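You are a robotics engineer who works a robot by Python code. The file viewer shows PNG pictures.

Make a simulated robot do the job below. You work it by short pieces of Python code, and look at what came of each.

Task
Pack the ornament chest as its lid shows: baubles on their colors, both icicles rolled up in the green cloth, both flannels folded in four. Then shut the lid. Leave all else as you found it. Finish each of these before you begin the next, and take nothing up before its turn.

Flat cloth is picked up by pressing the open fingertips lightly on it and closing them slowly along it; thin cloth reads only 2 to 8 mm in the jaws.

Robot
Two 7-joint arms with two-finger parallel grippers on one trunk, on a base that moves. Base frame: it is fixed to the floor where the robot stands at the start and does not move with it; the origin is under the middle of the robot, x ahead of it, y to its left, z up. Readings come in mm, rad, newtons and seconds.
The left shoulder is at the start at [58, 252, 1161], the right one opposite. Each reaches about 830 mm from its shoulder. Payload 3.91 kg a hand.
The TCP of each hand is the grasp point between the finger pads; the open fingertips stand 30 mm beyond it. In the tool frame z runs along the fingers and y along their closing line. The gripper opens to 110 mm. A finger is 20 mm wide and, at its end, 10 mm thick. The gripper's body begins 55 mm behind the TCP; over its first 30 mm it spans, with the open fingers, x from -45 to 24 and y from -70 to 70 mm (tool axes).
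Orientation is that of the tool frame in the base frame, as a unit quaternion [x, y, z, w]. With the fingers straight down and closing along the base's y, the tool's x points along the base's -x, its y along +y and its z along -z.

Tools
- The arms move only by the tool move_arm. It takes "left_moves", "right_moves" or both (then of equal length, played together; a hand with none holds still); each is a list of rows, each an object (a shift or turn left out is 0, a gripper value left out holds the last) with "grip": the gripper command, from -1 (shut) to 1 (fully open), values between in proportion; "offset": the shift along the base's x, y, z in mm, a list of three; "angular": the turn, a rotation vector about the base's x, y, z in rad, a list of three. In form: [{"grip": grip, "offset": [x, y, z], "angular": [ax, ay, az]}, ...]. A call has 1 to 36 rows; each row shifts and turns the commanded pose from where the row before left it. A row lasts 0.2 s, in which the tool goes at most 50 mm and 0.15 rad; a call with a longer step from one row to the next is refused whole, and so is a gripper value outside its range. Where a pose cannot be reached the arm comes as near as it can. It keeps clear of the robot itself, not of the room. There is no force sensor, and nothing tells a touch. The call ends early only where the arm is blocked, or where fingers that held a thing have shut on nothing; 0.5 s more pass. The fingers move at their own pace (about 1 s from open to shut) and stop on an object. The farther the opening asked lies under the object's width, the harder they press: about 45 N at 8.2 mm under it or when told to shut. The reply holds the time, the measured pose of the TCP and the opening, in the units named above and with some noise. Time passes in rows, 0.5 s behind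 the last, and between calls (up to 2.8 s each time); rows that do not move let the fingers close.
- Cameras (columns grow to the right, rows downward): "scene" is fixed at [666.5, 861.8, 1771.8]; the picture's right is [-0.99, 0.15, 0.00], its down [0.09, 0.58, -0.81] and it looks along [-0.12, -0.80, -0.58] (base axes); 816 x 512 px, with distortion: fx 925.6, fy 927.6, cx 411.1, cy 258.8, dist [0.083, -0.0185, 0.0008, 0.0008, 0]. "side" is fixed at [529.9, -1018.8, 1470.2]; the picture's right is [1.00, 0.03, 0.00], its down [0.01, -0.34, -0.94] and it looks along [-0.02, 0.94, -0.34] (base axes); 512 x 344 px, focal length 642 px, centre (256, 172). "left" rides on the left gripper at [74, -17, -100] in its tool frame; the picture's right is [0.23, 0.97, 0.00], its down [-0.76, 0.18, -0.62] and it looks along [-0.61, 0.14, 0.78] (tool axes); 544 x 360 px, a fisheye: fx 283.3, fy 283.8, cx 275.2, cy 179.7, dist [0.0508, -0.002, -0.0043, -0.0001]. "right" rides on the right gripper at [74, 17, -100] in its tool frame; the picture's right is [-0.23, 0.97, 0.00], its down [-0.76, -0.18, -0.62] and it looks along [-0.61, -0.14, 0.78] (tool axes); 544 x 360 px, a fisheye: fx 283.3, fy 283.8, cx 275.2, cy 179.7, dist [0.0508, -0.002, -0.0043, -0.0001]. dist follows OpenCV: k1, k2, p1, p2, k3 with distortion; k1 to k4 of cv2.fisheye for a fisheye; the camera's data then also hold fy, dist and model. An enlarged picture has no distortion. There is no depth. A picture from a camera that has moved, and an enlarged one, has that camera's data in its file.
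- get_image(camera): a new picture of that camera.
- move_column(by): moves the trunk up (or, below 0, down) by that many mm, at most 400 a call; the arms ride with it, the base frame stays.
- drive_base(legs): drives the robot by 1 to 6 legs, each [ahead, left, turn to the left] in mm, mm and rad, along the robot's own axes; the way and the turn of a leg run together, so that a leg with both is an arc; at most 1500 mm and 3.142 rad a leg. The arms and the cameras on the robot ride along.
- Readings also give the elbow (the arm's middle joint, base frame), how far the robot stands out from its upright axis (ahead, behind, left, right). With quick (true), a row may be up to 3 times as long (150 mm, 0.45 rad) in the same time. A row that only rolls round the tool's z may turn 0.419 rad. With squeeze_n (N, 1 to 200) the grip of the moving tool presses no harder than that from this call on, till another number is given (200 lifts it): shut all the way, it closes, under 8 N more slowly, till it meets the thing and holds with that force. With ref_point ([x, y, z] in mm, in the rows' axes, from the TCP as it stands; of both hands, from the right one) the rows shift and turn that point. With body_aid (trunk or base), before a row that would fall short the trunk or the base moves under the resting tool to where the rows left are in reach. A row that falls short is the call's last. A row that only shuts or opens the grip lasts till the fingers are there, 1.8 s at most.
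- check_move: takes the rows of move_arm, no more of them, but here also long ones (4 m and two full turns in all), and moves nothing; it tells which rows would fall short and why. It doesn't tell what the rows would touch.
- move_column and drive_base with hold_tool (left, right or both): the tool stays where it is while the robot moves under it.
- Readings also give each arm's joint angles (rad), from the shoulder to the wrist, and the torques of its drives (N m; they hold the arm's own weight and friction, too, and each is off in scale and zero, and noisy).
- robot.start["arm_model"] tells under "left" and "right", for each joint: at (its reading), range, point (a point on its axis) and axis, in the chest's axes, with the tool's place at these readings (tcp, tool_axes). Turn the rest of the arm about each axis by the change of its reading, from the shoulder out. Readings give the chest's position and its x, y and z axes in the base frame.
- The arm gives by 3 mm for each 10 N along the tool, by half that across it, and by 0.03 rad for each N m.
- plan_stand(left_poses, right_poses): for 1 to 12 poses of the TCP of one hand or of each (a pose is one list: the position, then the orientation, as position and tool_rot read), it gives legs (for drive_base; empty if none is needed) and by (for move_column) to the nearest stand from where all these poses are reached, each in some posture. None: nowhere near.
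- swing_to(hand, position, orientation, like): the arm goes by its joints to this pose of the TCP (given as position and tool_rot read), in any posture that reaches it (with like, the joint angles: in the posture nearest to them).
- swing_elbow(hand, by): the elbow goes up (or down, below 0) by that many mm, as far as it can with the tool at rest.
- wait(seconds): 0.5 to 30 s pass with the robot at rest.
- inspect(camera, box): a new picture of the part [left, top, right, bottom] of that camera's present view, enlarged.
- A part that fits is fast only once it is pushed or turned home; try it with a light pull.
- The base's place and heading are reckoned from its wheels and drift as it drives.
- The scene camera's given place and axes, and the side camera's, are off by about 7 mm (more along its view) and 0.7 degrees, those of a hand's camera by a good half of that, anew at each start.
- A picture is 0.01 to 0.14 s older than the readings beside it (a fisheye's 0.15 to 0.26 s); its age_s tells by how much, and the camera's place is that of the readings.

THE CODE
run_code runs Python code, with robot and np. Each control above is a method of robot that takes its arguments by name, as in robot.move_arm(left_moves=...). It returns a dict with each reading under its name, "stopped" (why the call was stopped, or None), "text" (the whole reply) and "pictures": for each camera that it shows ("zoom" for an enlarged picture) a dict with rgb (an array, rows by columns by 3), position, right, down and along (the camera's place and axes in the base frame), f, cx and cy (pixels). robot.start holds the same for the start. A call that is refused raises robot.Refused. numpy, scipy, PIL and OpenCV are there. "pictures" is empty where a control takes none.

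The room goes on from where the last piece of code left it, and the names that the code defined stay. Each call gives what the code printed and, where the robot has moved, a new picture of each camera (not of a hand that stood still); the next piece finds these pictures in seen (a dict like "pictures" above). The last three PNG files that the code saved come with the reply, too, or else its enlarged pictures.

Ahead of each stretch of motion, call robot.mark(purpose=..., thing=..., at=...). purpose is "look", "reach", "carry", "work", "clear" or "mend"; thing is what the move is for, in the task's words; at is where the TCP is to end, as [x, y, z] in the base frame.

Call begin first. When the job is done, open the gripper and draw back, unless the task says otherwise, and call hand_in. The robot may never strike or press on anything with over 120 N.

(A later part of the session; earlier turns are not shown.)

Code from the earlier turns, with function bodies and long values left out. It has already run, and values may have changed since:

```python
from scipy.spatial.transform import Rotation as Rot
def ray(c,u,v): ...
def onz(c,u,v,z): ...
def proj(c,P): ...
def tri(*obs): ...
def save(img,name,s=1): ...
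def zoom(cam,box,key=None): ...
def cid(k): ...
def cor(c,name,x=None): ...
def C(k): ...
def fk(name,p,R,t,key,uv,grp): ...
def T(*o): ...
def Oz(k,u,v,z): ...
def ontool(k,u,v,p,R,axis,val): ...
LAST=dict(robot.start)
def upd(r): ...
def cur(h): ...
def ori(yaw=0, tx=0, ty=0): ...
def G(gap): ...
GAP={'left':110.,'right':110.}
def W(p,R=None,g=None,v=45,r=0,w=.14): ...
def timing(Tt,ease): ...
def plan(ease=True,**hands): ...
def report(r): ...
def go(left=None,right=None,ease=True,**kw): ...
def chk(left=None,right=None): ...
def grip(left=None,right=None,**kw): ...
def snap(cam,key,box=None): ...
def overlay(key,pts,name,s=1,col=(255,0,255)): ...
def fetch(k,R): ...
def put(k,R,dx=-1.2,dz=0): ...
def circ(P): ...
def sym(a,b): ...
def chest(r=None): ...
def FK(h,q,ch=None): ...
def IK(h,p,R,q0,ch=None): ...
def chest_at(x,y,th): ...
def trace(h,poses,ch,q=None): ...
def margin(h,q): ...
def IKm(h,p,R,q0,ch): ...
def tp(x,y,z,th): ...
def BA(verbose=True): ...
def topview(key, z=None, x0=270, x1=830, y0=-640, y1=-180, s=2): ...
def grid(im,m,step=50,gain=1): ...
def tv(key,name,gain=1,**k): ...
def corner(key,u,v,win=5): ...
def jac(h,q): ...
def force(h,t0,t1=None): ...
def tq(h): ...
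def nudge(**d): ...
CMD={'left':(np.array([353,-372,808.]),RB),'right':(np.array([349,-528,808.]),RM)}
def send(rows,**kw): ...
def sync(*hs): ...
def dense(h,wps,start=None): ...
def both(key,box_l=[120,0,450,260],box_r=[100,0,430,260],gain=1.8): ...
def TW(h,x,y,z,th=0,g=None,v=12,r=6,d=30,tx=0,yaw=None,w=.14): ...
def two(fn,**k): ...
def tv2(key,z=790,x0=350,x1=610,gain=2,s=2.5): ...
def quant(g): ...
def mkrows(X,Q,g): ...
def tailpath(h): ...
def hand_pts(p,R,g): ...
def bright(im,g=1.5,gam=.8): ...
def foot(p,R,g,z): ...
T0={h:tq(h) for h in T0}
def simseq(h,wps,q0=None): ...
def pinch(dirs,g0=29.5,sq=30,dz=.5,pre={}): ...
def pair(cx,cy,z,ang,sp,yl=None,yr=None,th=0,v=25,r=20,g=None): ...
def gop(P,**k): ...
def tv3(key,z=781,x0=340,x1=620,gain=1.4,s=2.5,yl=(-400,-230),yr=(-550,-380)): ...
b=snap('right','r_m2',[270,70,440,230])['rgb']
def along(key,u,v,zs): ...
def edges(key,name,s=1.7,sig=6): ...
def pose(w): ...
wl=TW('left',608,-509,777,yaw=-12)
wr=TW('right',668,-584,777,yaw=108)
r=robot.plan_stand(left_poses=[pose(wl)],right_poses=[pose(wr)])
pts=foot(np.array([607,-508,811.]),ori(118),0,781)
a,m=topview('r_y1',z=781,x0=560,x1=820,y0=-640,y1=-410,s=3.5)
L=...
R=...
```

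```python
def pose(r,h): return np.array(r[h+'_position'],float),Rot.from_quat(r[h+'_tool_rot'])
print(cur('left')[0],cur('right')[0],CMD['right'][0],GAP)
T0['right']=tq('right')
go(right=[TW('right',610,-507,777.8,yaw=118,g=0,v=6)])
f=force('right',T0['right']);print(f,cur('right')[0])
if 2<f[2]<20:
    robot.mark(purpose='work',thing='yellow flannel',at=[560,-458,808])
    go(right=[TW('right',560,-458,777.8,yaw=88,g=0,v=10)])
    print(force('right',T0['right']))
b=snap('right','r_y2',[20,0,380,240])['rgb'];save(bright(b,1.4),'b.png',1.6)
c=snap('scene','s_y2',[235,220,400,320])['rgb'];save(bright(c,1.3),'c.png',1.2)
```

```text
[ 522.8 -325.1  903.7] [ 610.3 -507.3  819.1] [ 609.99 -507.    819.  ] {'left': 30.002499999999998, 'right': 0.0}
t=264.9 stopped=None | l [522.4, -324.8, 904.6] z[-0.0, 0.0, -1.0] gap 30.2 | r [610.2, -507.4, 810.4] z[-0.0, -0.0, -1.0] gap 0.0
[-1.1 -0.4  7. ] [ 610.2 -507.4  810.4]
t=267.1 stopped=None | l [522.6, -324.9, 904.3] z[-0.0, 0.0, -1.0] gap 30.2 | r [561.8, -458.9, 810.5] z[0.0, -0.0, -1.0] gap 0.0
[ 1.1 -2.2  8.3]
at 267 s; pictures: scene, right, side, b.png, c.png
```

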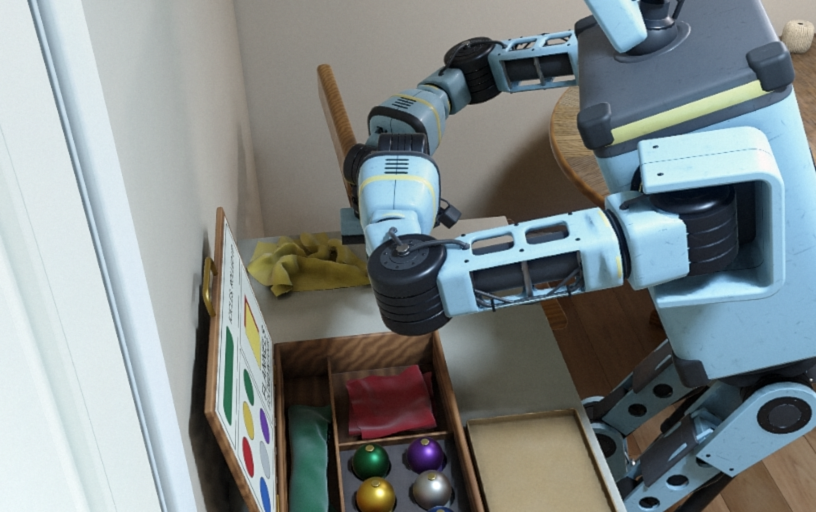

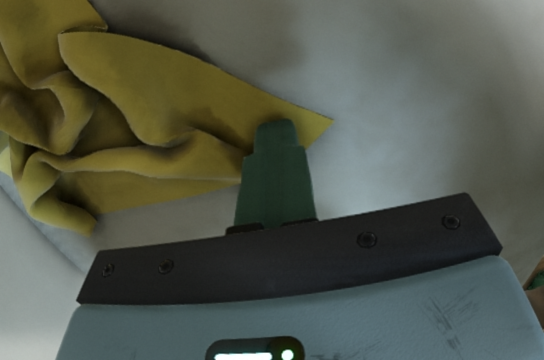

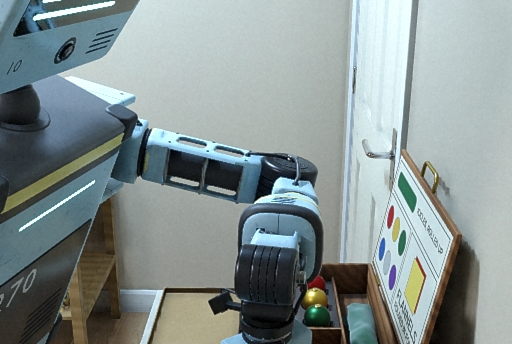

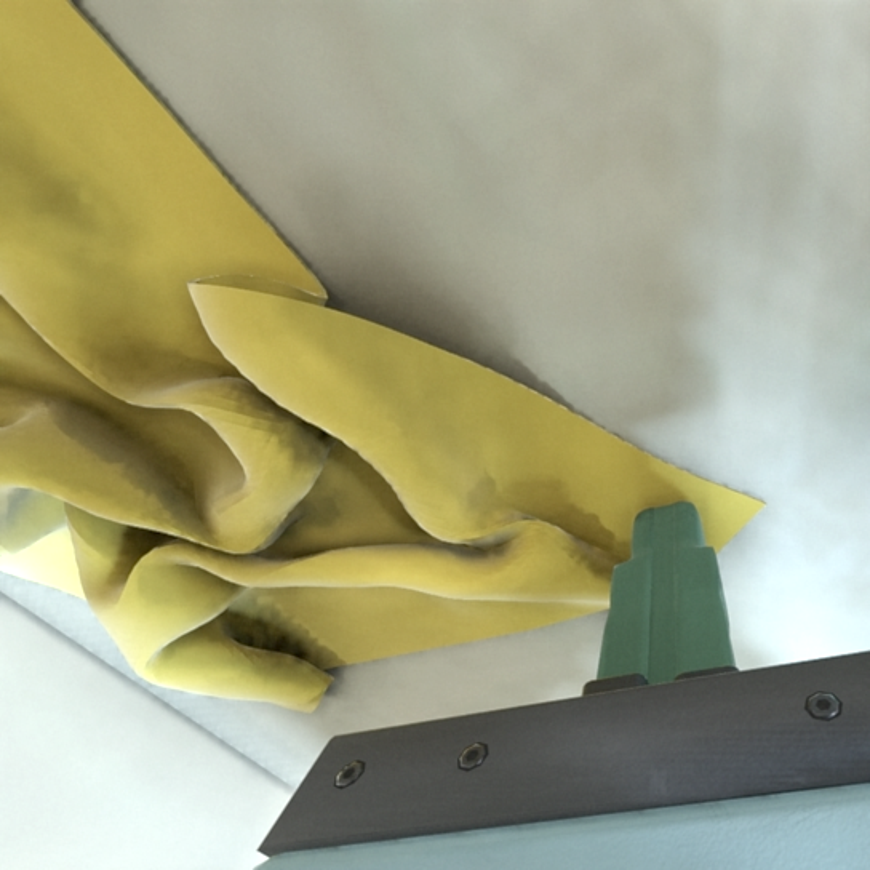

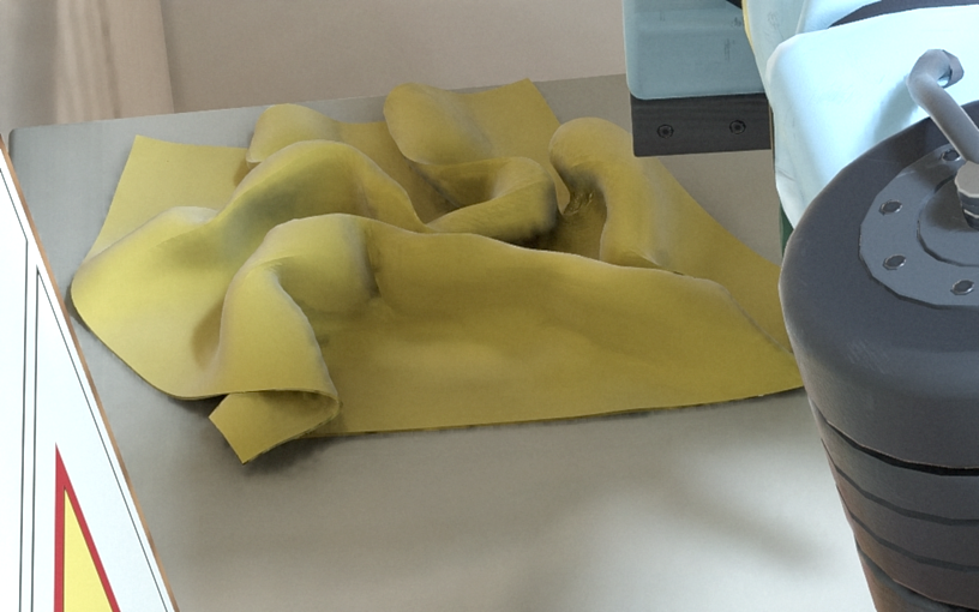

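```python
k=1.6
Y1=Oz('r_y2',765/k,504/k,781);e1=Oz('r_y2',570/k,408/k,781);print(Y1,e1,Oz('r_y2',720/k,548/k,781))
print('Y2 edge',Oz('r_y2',325/k,292/k,781),Oz('r_y2',75/k,3/k,781),'scene Y2',Oz('s_y2',528/1.2,80/1.2,781))
u=(e1-Y1)[:2];u/=np.linalg.norm(u);n=np.array([-u[1],u[0]]);print(u,n,np.degrees(np.arctan2(-u[1],-u[0])))
pL=Y1[:2]+19*u+20*n;print(pL)
yl=np.degrees(np.arctan2(-u[1],-u[0]))-180
wl=TW('left',pL[0],pL[1],777,yaw=yl);wr=TW('right',660,-575,777,yaw=105)
for h,w in (('left',wl),('right',wr)):
    simseq(h,[w])
L=[TW('left',535,-385,865,yaw=-45,g=30,v=16,r=10),TW('left',pL[0],pL[1],835,yaw=yl,g=30,v=16)]
R=[TW('right',566,-464,825,yaw=90,g=8,v=14,r=10),TW('right',615,-510,860,yaw=98,g=30,v=24,r=12),TW('right',660,-575,845,yaw=105,g=30,v=22)]
chk(L,R)
```

```text
[ 531.1 -460.2  781. ] [ 577.9 -502.6  781. ] [ 547.6 -448.3  781. ]
Y2 edge [ 623.2 -542.3  781. ] [ 635.8 -590.4  781. ] scene Y2 [ 642.2 -612.4  781. ]
[ 0.74108544 -0.67141074] [0.67141074 0.74108544] 137.8239602892423
[ 558.60883801 -458.13509528]
left [ 559. -458.  807.] [ 1.67 -0.2  -1.62  0.96  1.3  -1.4   0.71] err 0.1 margin [0.21 2.  ]
right [ 660. -575.  807.] [ 1.72  0.37 -1.58  0.96  1.42 -1.33 -1.48] err 0.0 margin [0.61 4.  ]
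12 rows every row is in reach
at 267 s; pictures: scene, side
```

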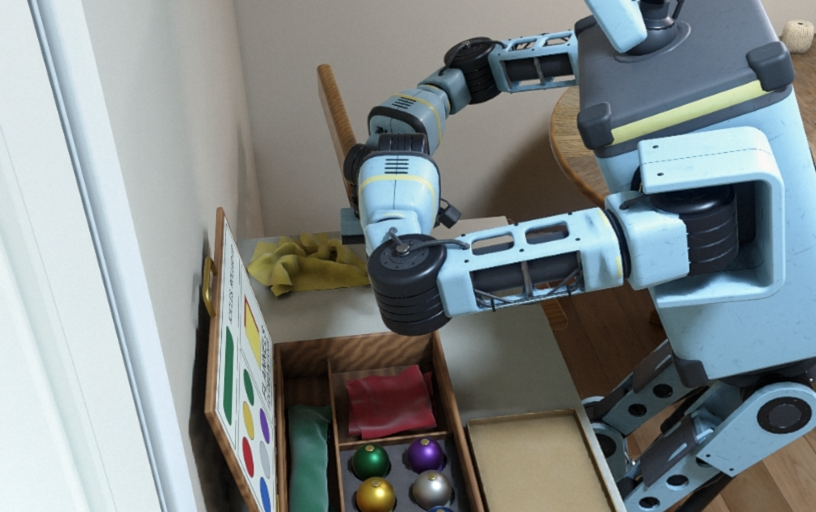

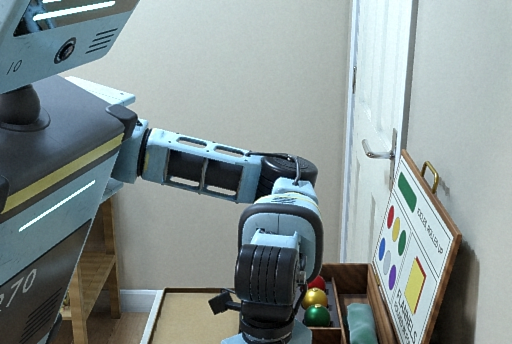

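```python
L=[TW('left',530,-370,868,yaw=-48,g=30,v=12,r=10),TW('left',pL[0],pL[1],835,yaw=yl,g=30,v=16)]
R=[TW('right',566,-464,825,yaw=90,g=8,v=14,r=10),TW('right',625,-515,860,yaw=98,g=30,v=24,r=12),TW('right',656,-579,840,yaw=105,g=30,v=22)]
robot.mark(purpose='reach',thing='yellow flannel',at=[656,-579,870])
go(left=L,right=R)
snap('left','l_y3',[170,20,400,210]);snap('right','r_y3',[150,20,380,210])
overlay('l_y3',foot(np.array([pL[0],pL[1],811.]),ori(yl),30,781),'a.png',1.6)
overlay('r_y3',foot(np.array([654,-580.5,811.]),ori(105),30,781),'b.png',1.6)
```

```text
t=270.0 stopped=None | l [559.2, -457.4, 864.3] z[-0.0, -0.0, -1.0] gap 30.2 | r [656.3, -579.3, 869.7] z[-0.0, -0.0, -1.0] gap 30.2
at 270 s; pictures: scene, right, left, side, a.png, b.png
```

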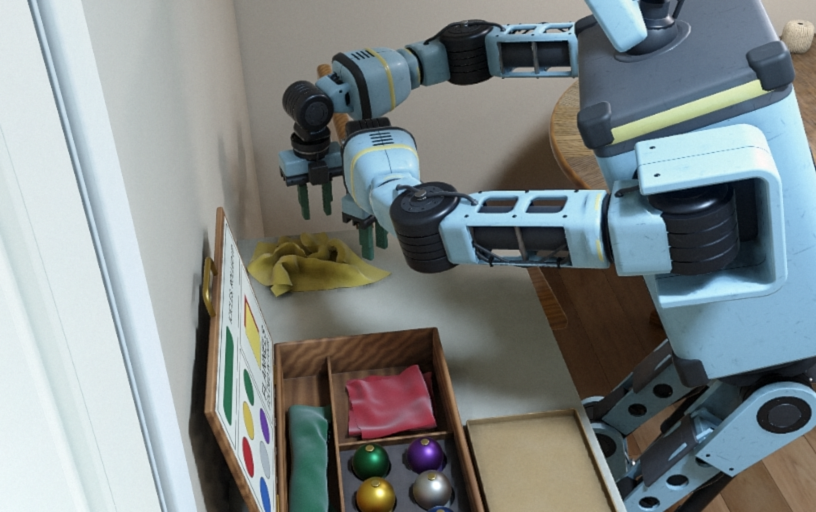

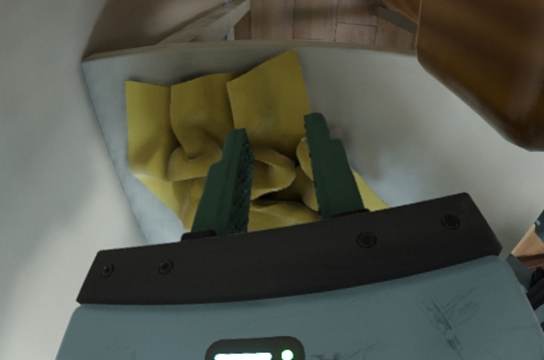

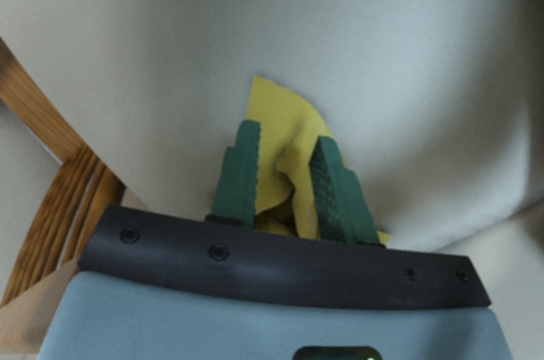

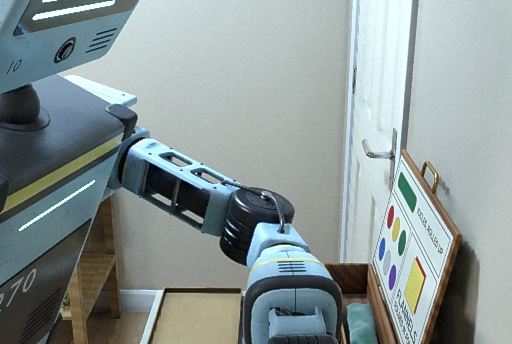

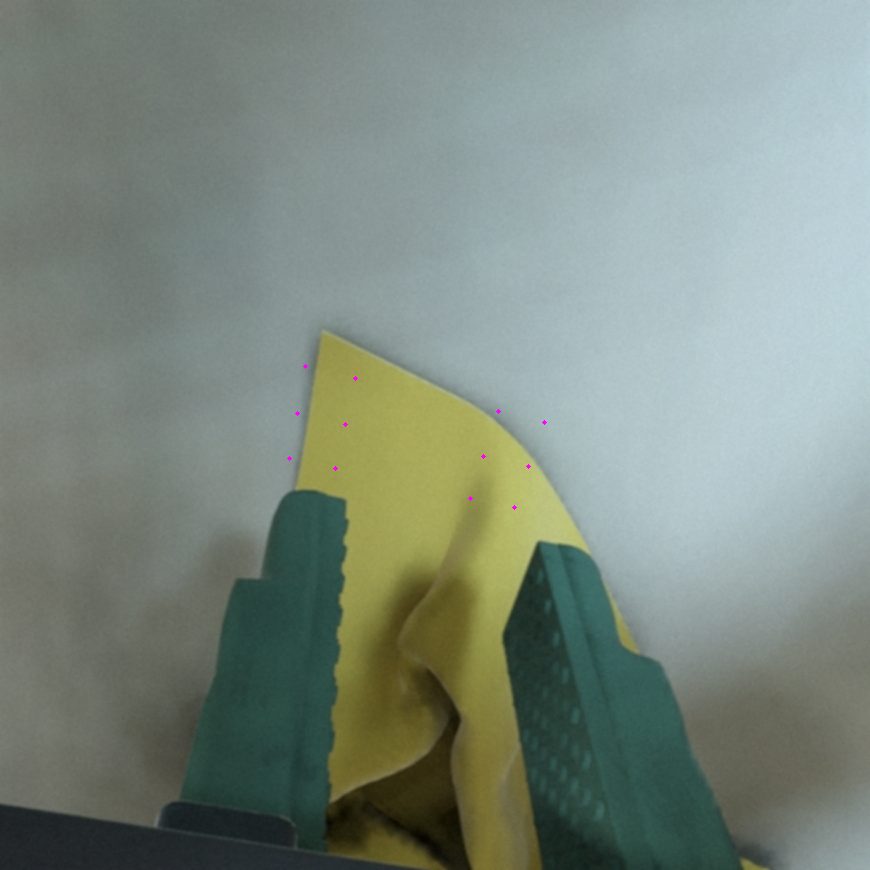

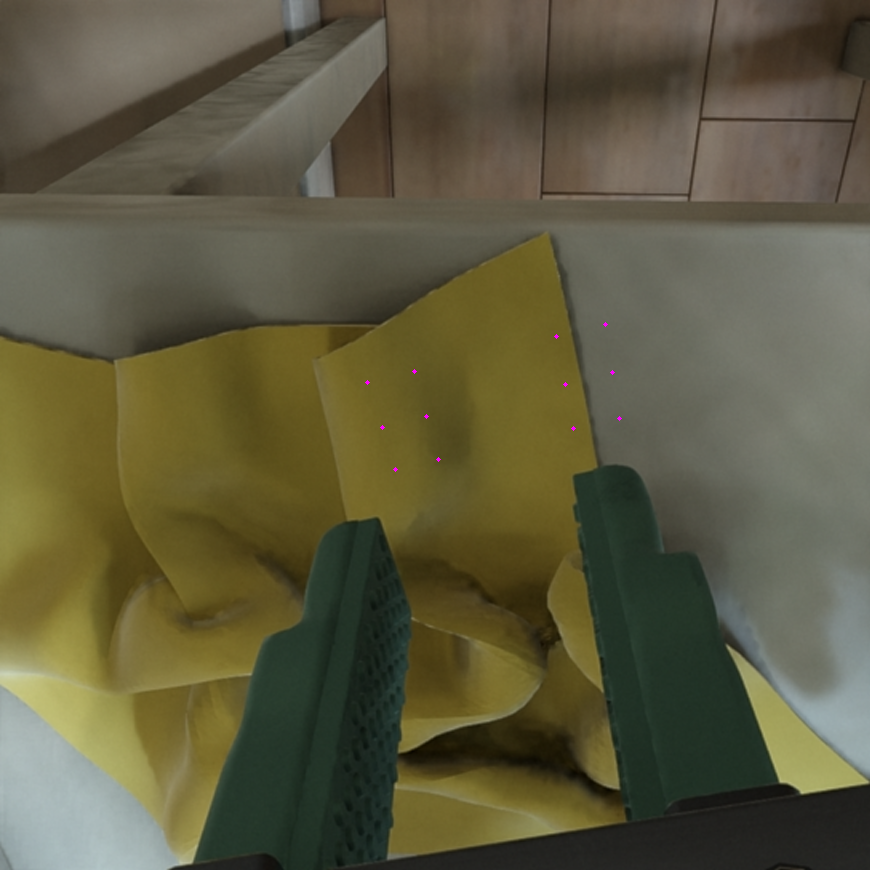

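```python
pL=np.array([561.7,-463.6]);pR=np.array([655.2,-583.2])
robot.mark(purpose='reach',thing='yellow flannel',at=[655,-583,807])
go(left=[TW('left',*pL,812,yaw=yl,g=30,v=18,r=6),TW('left',*pL,788,yaw=yl,g=30,v=10)],
   right=[TW('right',*pR,815,yaw=105,g=30,v=18,r=6),TW('right',*pR,788,yaw=105,g=30,v=10)])
for h in ['left','right']:T0[h]=tq(h)
go(left=[TW('left',*pL,777,yaw=yl,g=30,v=5)],right=[TW('right',*pR,777.3,yaw=105,g=30,v=5)])
for h in ['left','right']:print(h,force(h,T0[h]),(tq(h)-T0[h]).round(2))
both('y4',[170,40,400,230],[150,40,380,230],gain=1.6)
```

```text
t=271.6 stopped=None | l [562.3, -463.4, 817.7] z[-0.0, -0.0, -1.0] gap 30.2 | r [655.8, -583.8, 818.3] z[-0.0, 0.0, -1.0] gap 30.2
t=272.6 stopped=None | l [562.3, -462.9, 810.4] z[0.0, -0.0, -1.0] gap 30.2 | r [655.9, -583.6, 811.8] z[0.01, 0.0, -1.0] gap 29.9
left [ 1.5 -0.1  7.1] [-3.66  0.52 -1.52 -0.48  0.36 -0.03  0.04]
right [-1.4 -1.2  8.2] [-3.96 -0.86 -2.5   0.25  0.14  0.34 -0.03]
at 273 s; pictures: scene, right, left, side, o1.png
```

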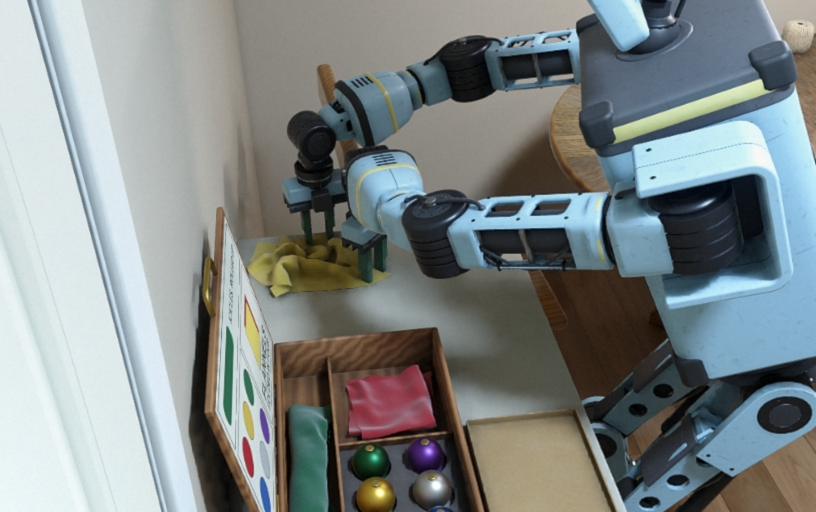

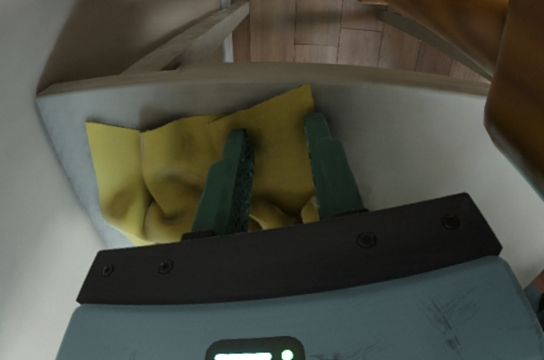

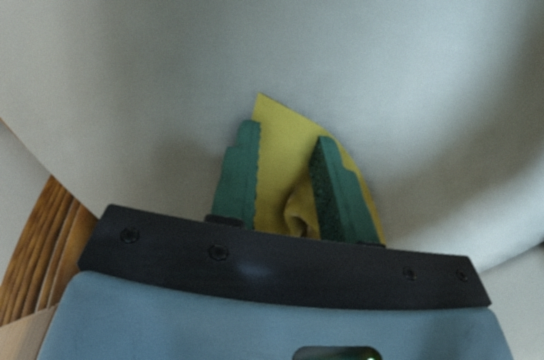

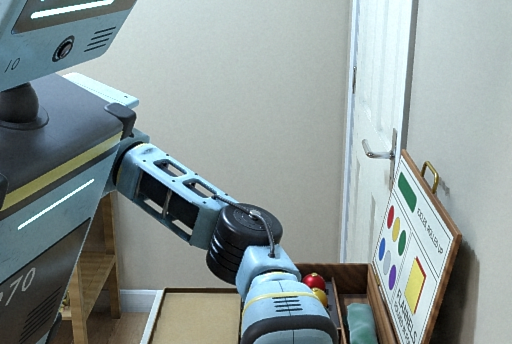

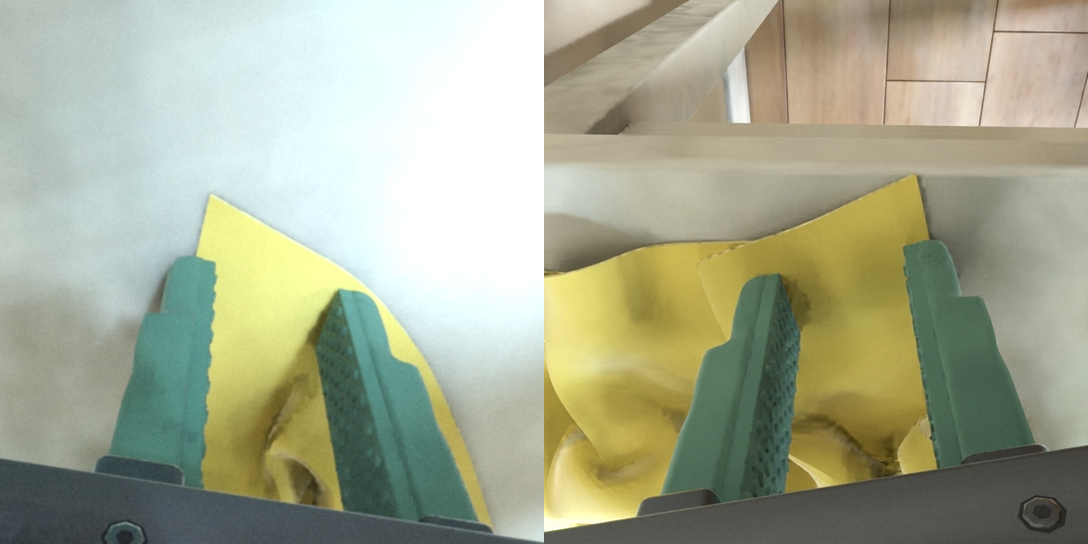

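```python
nR=np.array([.966,.259,0]);nL=np.array([.671,.741,0])
send(dict(right_moves=[dict(offset=(-1.2*nR+[0,0,-.9]).tolist(),angular=(.04*np.array([.259,-.966,0])).tolist())]))
print(force('right',T0['right']))
pinch({'left':nL,'right':nR},dz=.3)
both('y5',[170,40,400,230],[150,40,380,230],gain=1.6)
print(CMD['left'][0],CMD['right'][0])
```

```text
t=273.2 stopped=None | l [562.3, -462.9, 810.4] z[0.0, -0.0, -1.0] gap 30.2 | r [655.2, -583.4, 811.4] z[0.04, 0.01, -1.0] gap 29.9
[ 0.6 -2.1  8.2]
t=275.3 stopped=None | l [570.1, -453.9, 810.8] z[-0.0, -0.01, -1.0] gap 2.9 | r [668.2, -580.4, 811.8] z[0.04, 0.01, -1.0] gap 2.2
[ 570.92625 -453.42125  807.39   ] [ 667.3233  -579.94955  806.77   ]
at 275 s; pictures: scene, right, left, side, o1.png
```

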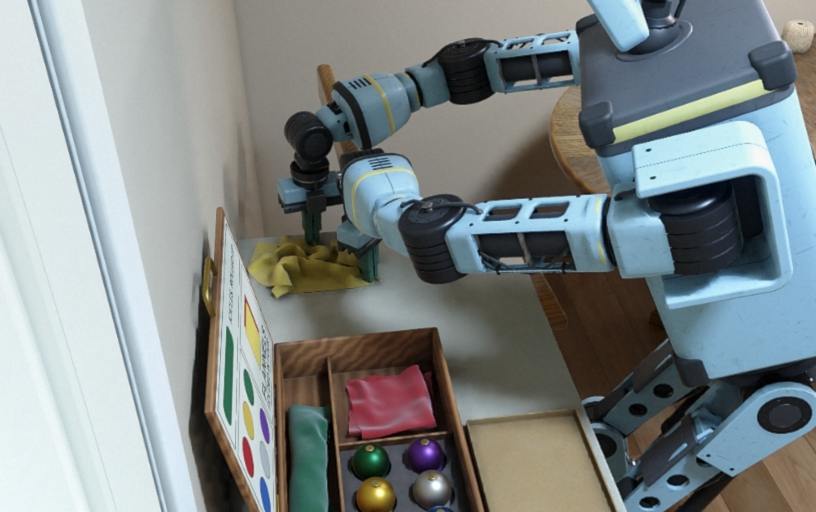

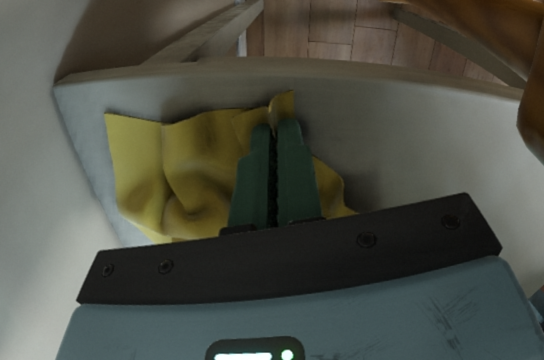

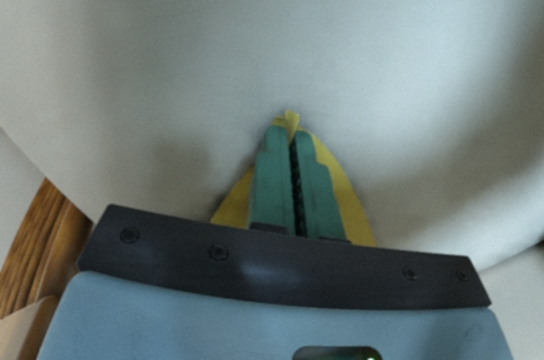

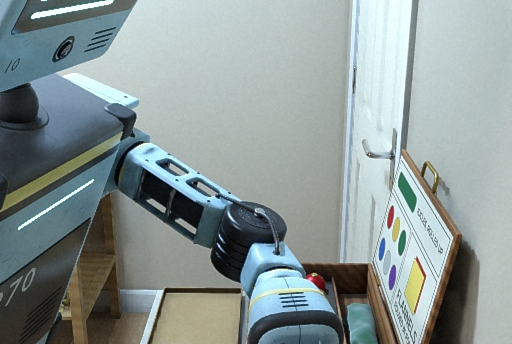

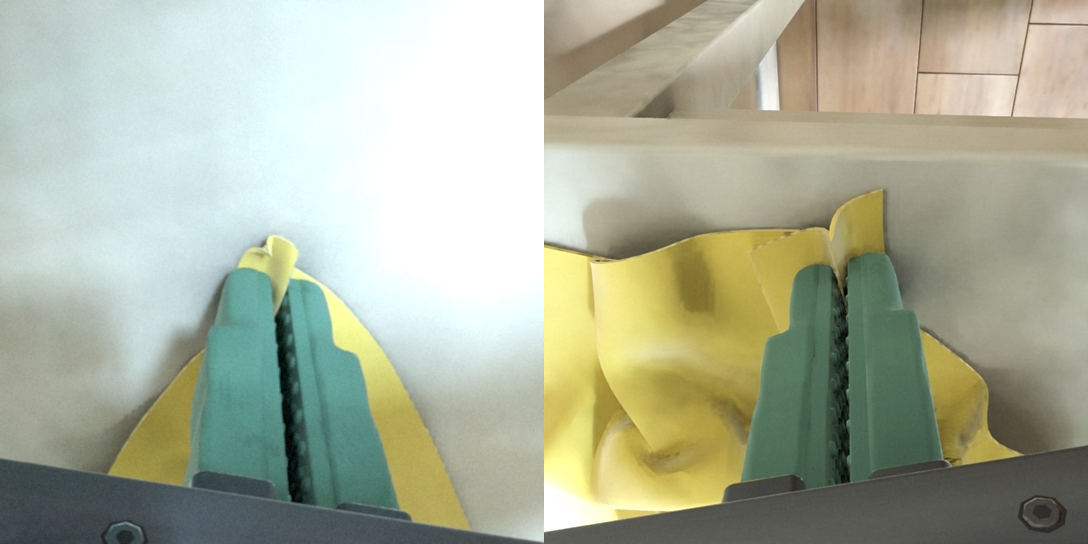

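```python
P=[pair(618,-514,798,127,162,yl=-44,yr=106,v=10,r=8),pair(600,-470,870,120,182,yl=-56,yr=108,v=22),pair(555,-420,960,105,187,yl=-74,yr=101,v=26),pair(480,-392,1012,93,189,v=26),pair(385,-386,1016,90,190,v=22)]
chk([p[0] for p in P],[p[1] for p in P])
robot.mark(purpose='work',thing='yellow flannel',at=[385,-481,1046])
gop(P)
robot.wait(seconds=.5)
both('y6',[190,0,390,200],[170,0,370,200],gain=1.3)
c=snap('scene','s_y6',[440,240,560,345])['rgb'];save(c,'c.png')
```

```text
21 rows every row is in reach
t=280.0 stopped=None | l [385.7, -290.2, 1044.8] z[-0.0, -0.0, -1.0] gap 2.5 | r [385.9, -480.9, 1045.0] z[0.0, -0.0, -1.0] gap 2.2
at 281 s; pictures: scene, right, left, side, o1.png, c.png
```

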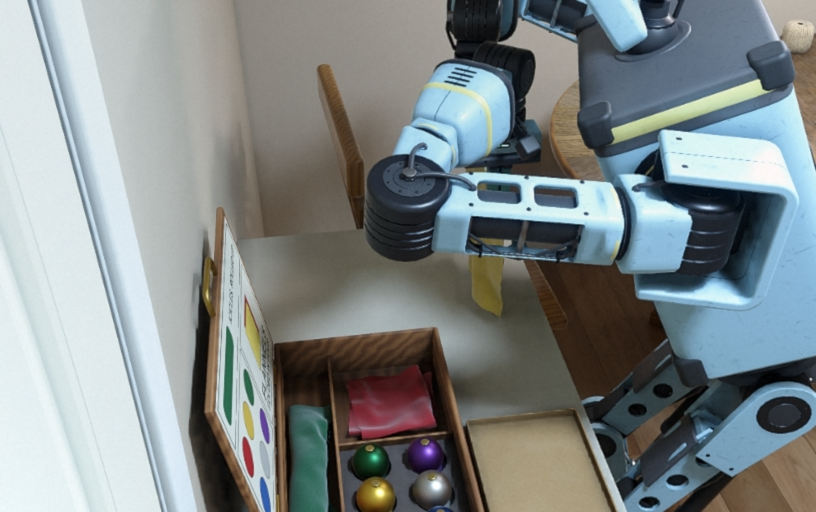

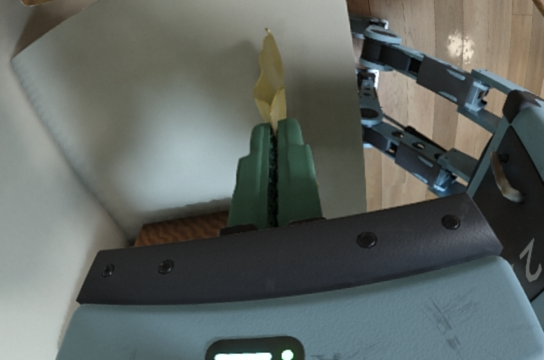

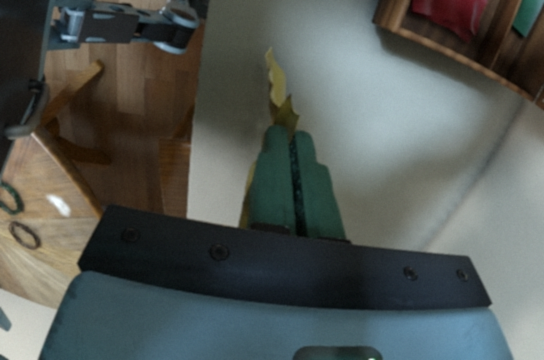

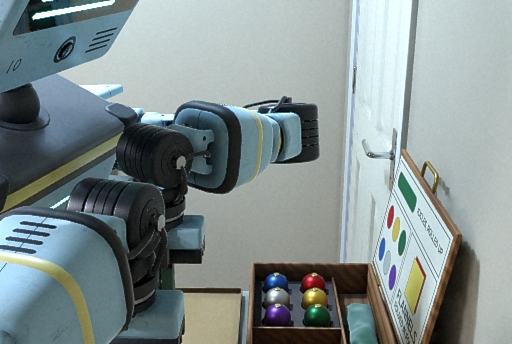

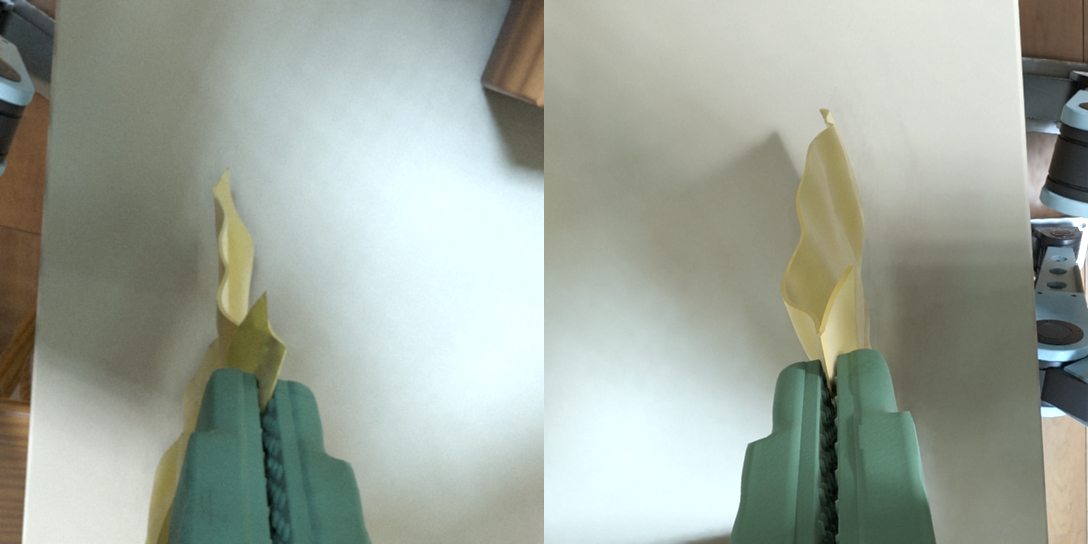

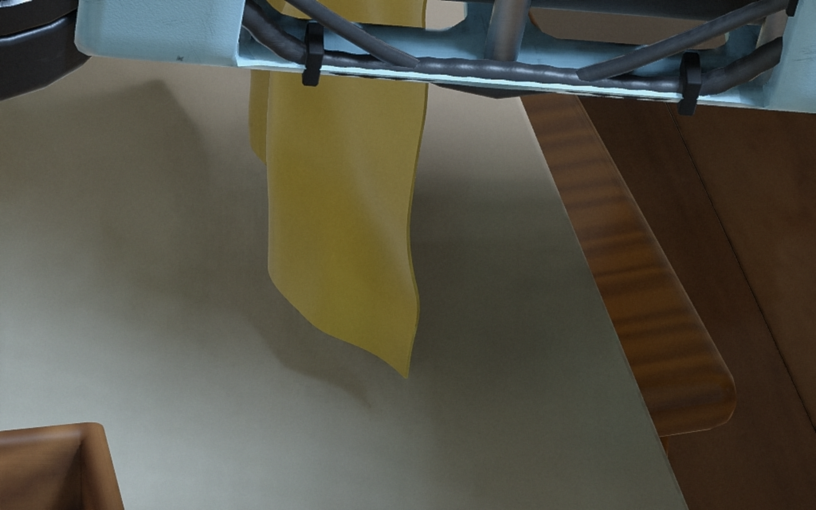

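```python
pc=T(('l_y6',227,168),('s_y6',407,378));print(pc,Oz('r_y6',823-544,108,pc[0][2]))
dz=pc[0][2]-812;print(dz)
if abs(dz)<12:
    P=[pair(388,-386,998-dz,90,191,v=14,r=8),pair(414,-386,980-dz,90,191,v=22,r=15),pair(465,-386,945-dz,90,191,v=22,r=15),pair(550,-386,860,90,191,v=22)]
    gop(P)
    snap('left','l_y7');snap('right','r_y7');tv3('y7')
```

```text
(array([ 376.7, -282.3,  805.7]), [1.5, 1.5]) [ 383.9 -509.3  805.7]
-6.2999999999999545
t=286.1 stopped=None | l [550.5, -289.8, 888.1] z[0.0, 0.0, -1.0] gap 2.5 | r [550.2, -481.6, 888.9] z[0.0, -0.0, -1.0] gap 2.2
at 286 s; pictures: scene, right, left, side, o2.png
```

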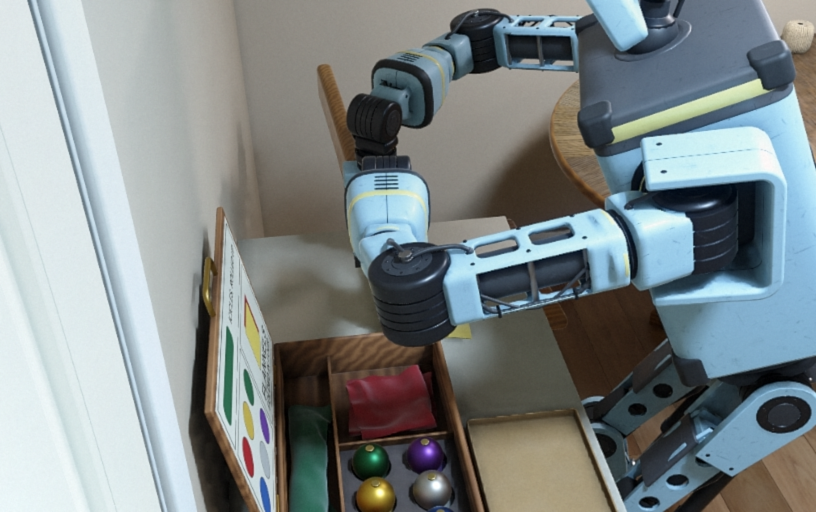

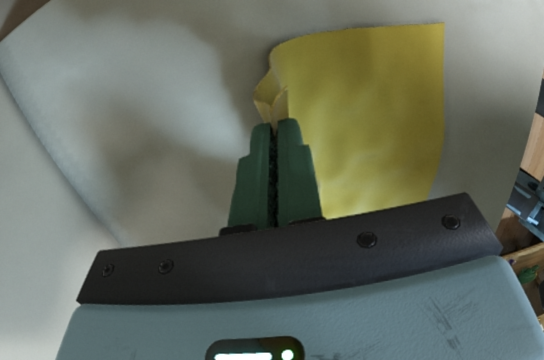

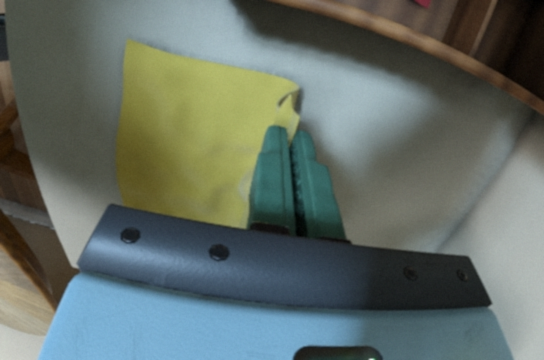

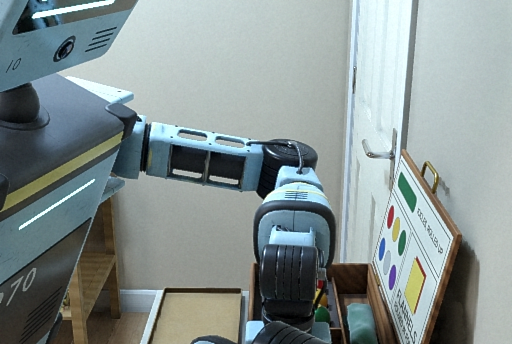

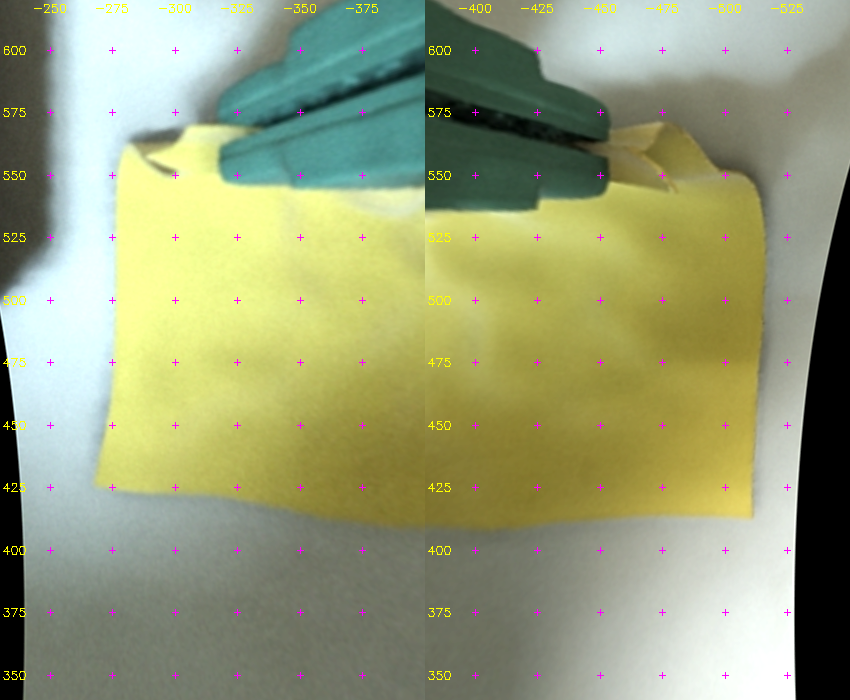

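```python
L=[TW('left',522,-291,853,v=16,r=10),TW('left',486,-292,833,v=16,r=10),TW('left',459,-293,808,v=12,r=6),TW('left',450,-293,795,v=8)]
R=[TW('right',516,-483,853,v=16,r=10),TW('right',476,-485,833,v=16,r=10),TW('right',446,-486,808,v=12,r=6),TW('right',436,-486,795,v=8)]
robot.mark(purpose='work',thing='yellow flannel',at=[436,-486,825])
go(left=L,right=R)
snap('left','l_y8');snap('right','r_y8')
tv3('y8',z=784,x0=360,x1=580,gain=1.1)
both('y8z',[170,40,430,230],[110,40,380,230],gain=1.3)
```

```text
t=288.9 stopped=None | l [450.3, -292.1, 824.4] z[-0.0, -0.0, -1.0] gap 2.5 | r [437.0, -486.1, 824.2] z[-0.0, -0.0, -1.0] gap 2.2
at 289 s; pictures: scene, right, left, side, o2.png, o1.png
```

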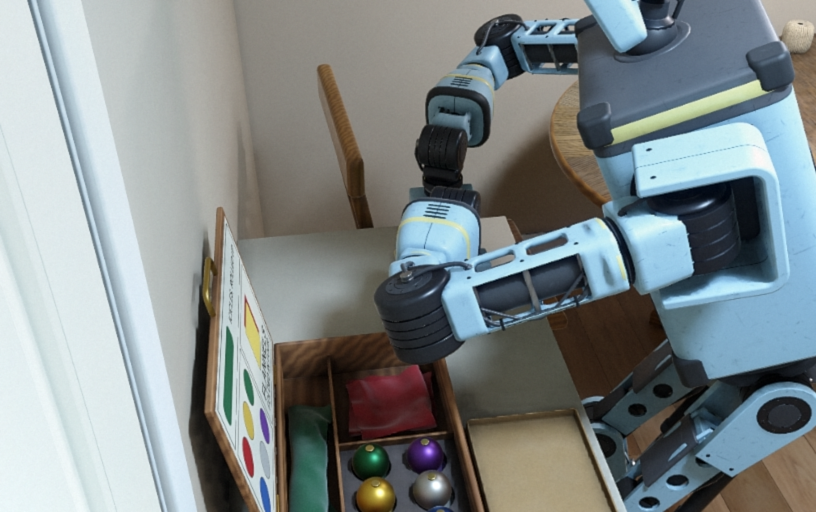

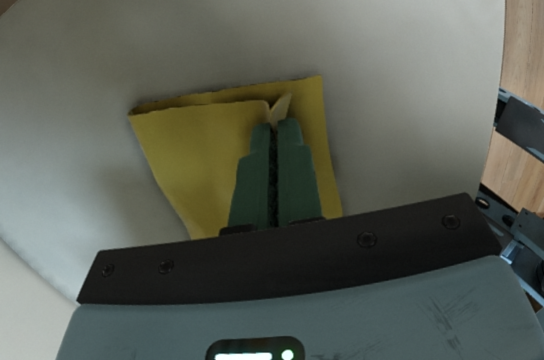

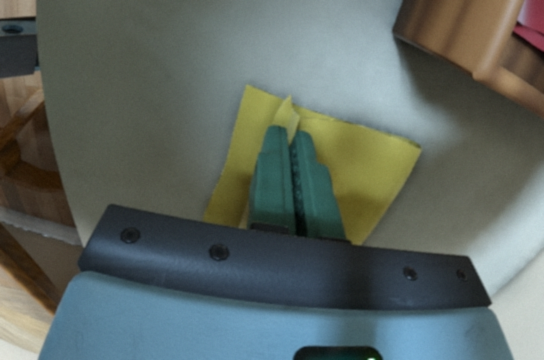

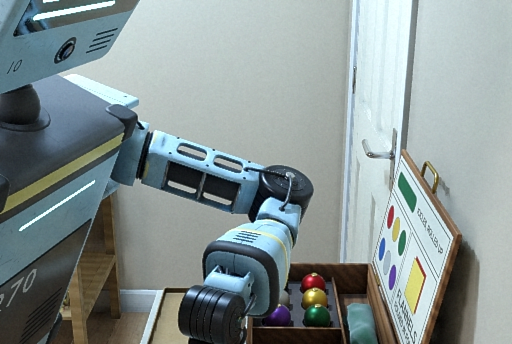

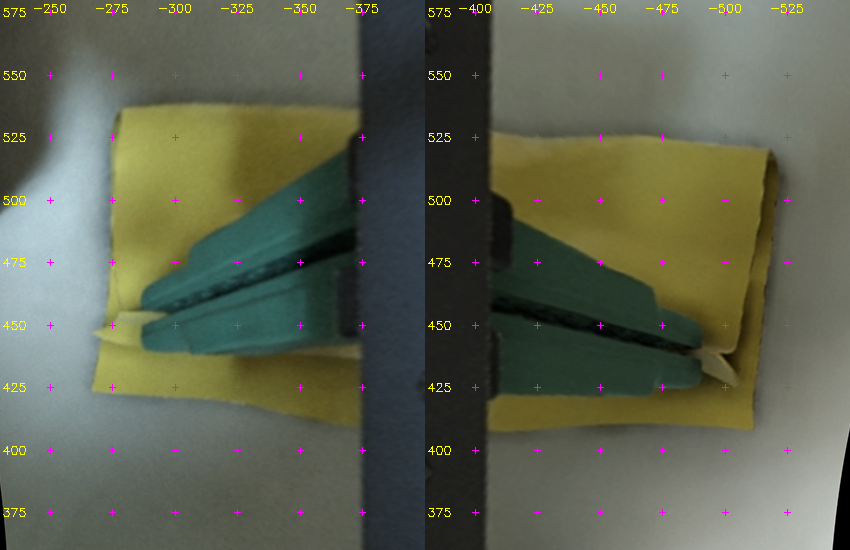

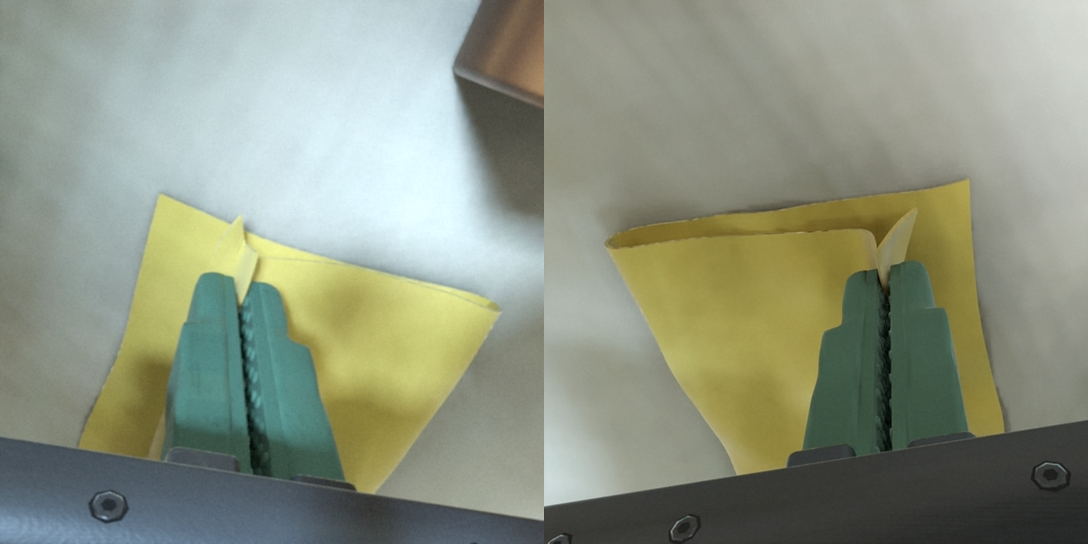

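```python
robot.mark(purpose='clear',thing='yellow flannel',at=[428,-486,865])
rows=[dict(offset=[-5,0,0],grip=G(12)),dict(offset=[-5,0,0],grip=G(22)),dict(offset=[-4,0,1],grip=G(30)),dict(offset=[0,0,8]),dict(offset=[2,0,16]),dict(offset=[4,0,14])]
send(dict(left_moves=rows,right_moves=rows))
snap('left','l_y9');snap('right','r_y9')
tv3('y9',z=783,x0=360,x1=580,gain=1.1)
both('y9z',[170,40,430,230],[110,40,380,230],gain=1.3)
```

```text
t=290.6 stopped=None | l [442.4, -292.6, 862.5] z[-0.0, -0.01, -1.0] gap 29.9 | r [429.0, -485.9, 863.7] z[-0.0, -0.0, -1.0] gap 29.9
at 291 s; pictures: scene, right, left, side, o2.png, o1.png
```

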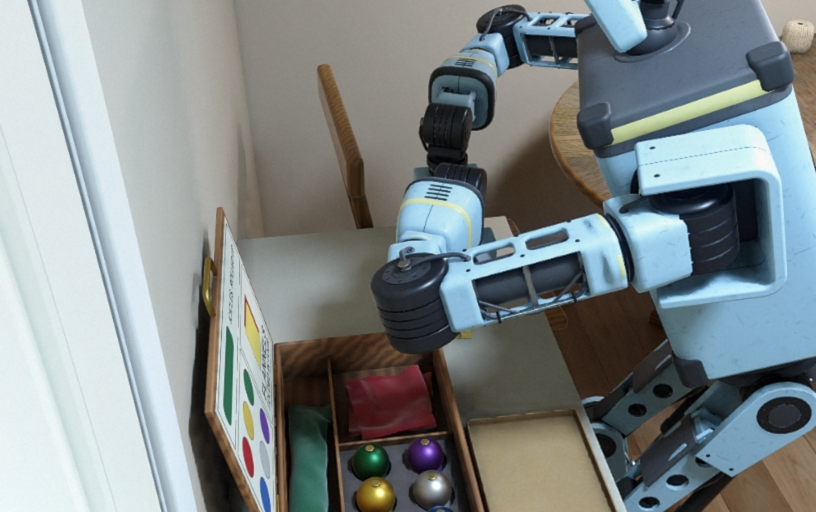

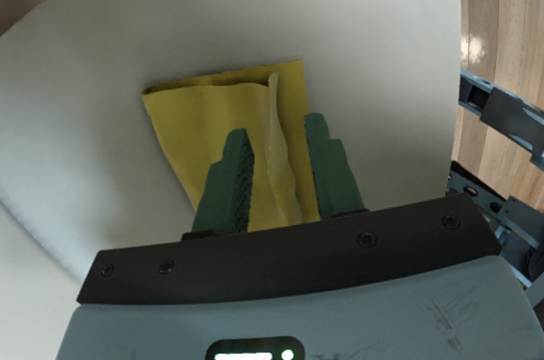

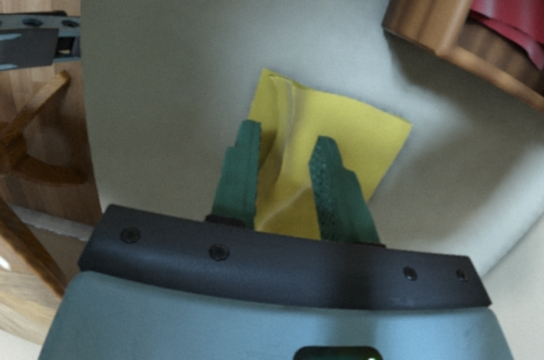

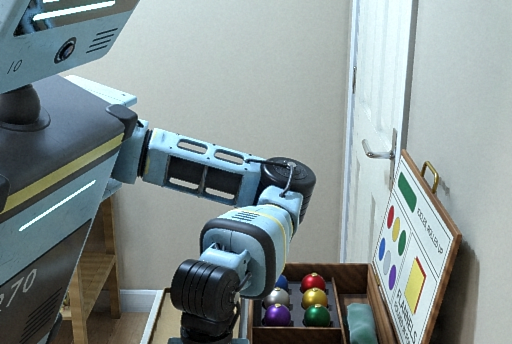

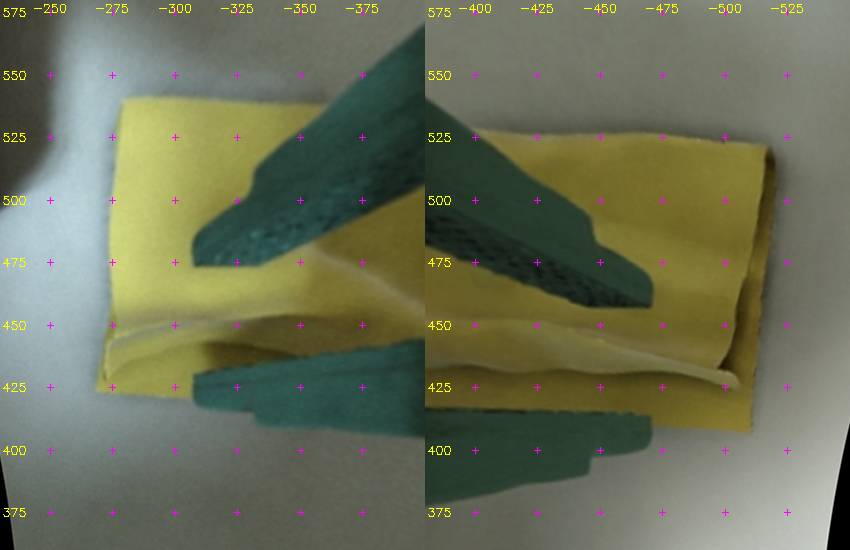

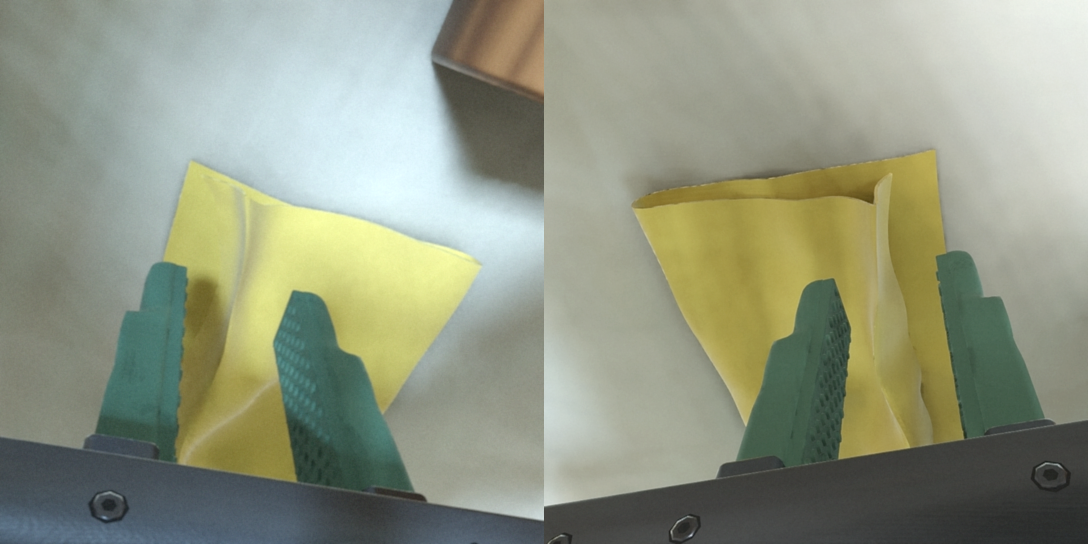

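```python
L=[TW('left',455,-325,845,yaw=-55,g=30,v=25,r=10),TW('left',478,-394,835,yaw=-4,g=40,v=22)]
R=[TW('right',440,-515,875,yaw=90,g=30,v=25,r=10),TW('right',470,-548,905,yaw=90,g=30,v=25)]
chk(L,R)
robot.mark(purpose='reach',thing='yellow flannel',at=[478,-394,865])
go(left=L,right=R)
snap('left','l_z0');snap('right','r_z0')
a,m=topview('l_z0',z=783,x0=380,x1=580,y0=-540,y1=-250,s=2.5);b,m2=topview('r_z0',z=783,x0=380,x1=580,y0=-540,y1=-250,s=2.5)
save(np.hstack([grid(a,m,25,1.3),grid(b,m2,25,1.3)]),'o2.png')
c=snap('scene','s_z0',[380,280,490,345])['rgb'];save(c,'c.png')
a=snap('left','l_z0z',[100,0,470,200])['rgb'];save(bright(a,1.3),'a.png',1.8)
```

```text
12 rows every row is in reach
t=293.5 stopped=None | l [478.4, -393.6, 864.4] z[-0.0, -0.0, -1.0] gap 40.0 | r [470.6, -548.2, 934.5] z[-0.0, -0.0, -1.0] gap 29.9
at 293 s; pictures: scene, right, left, side, o2.png, c.png, a.png
```

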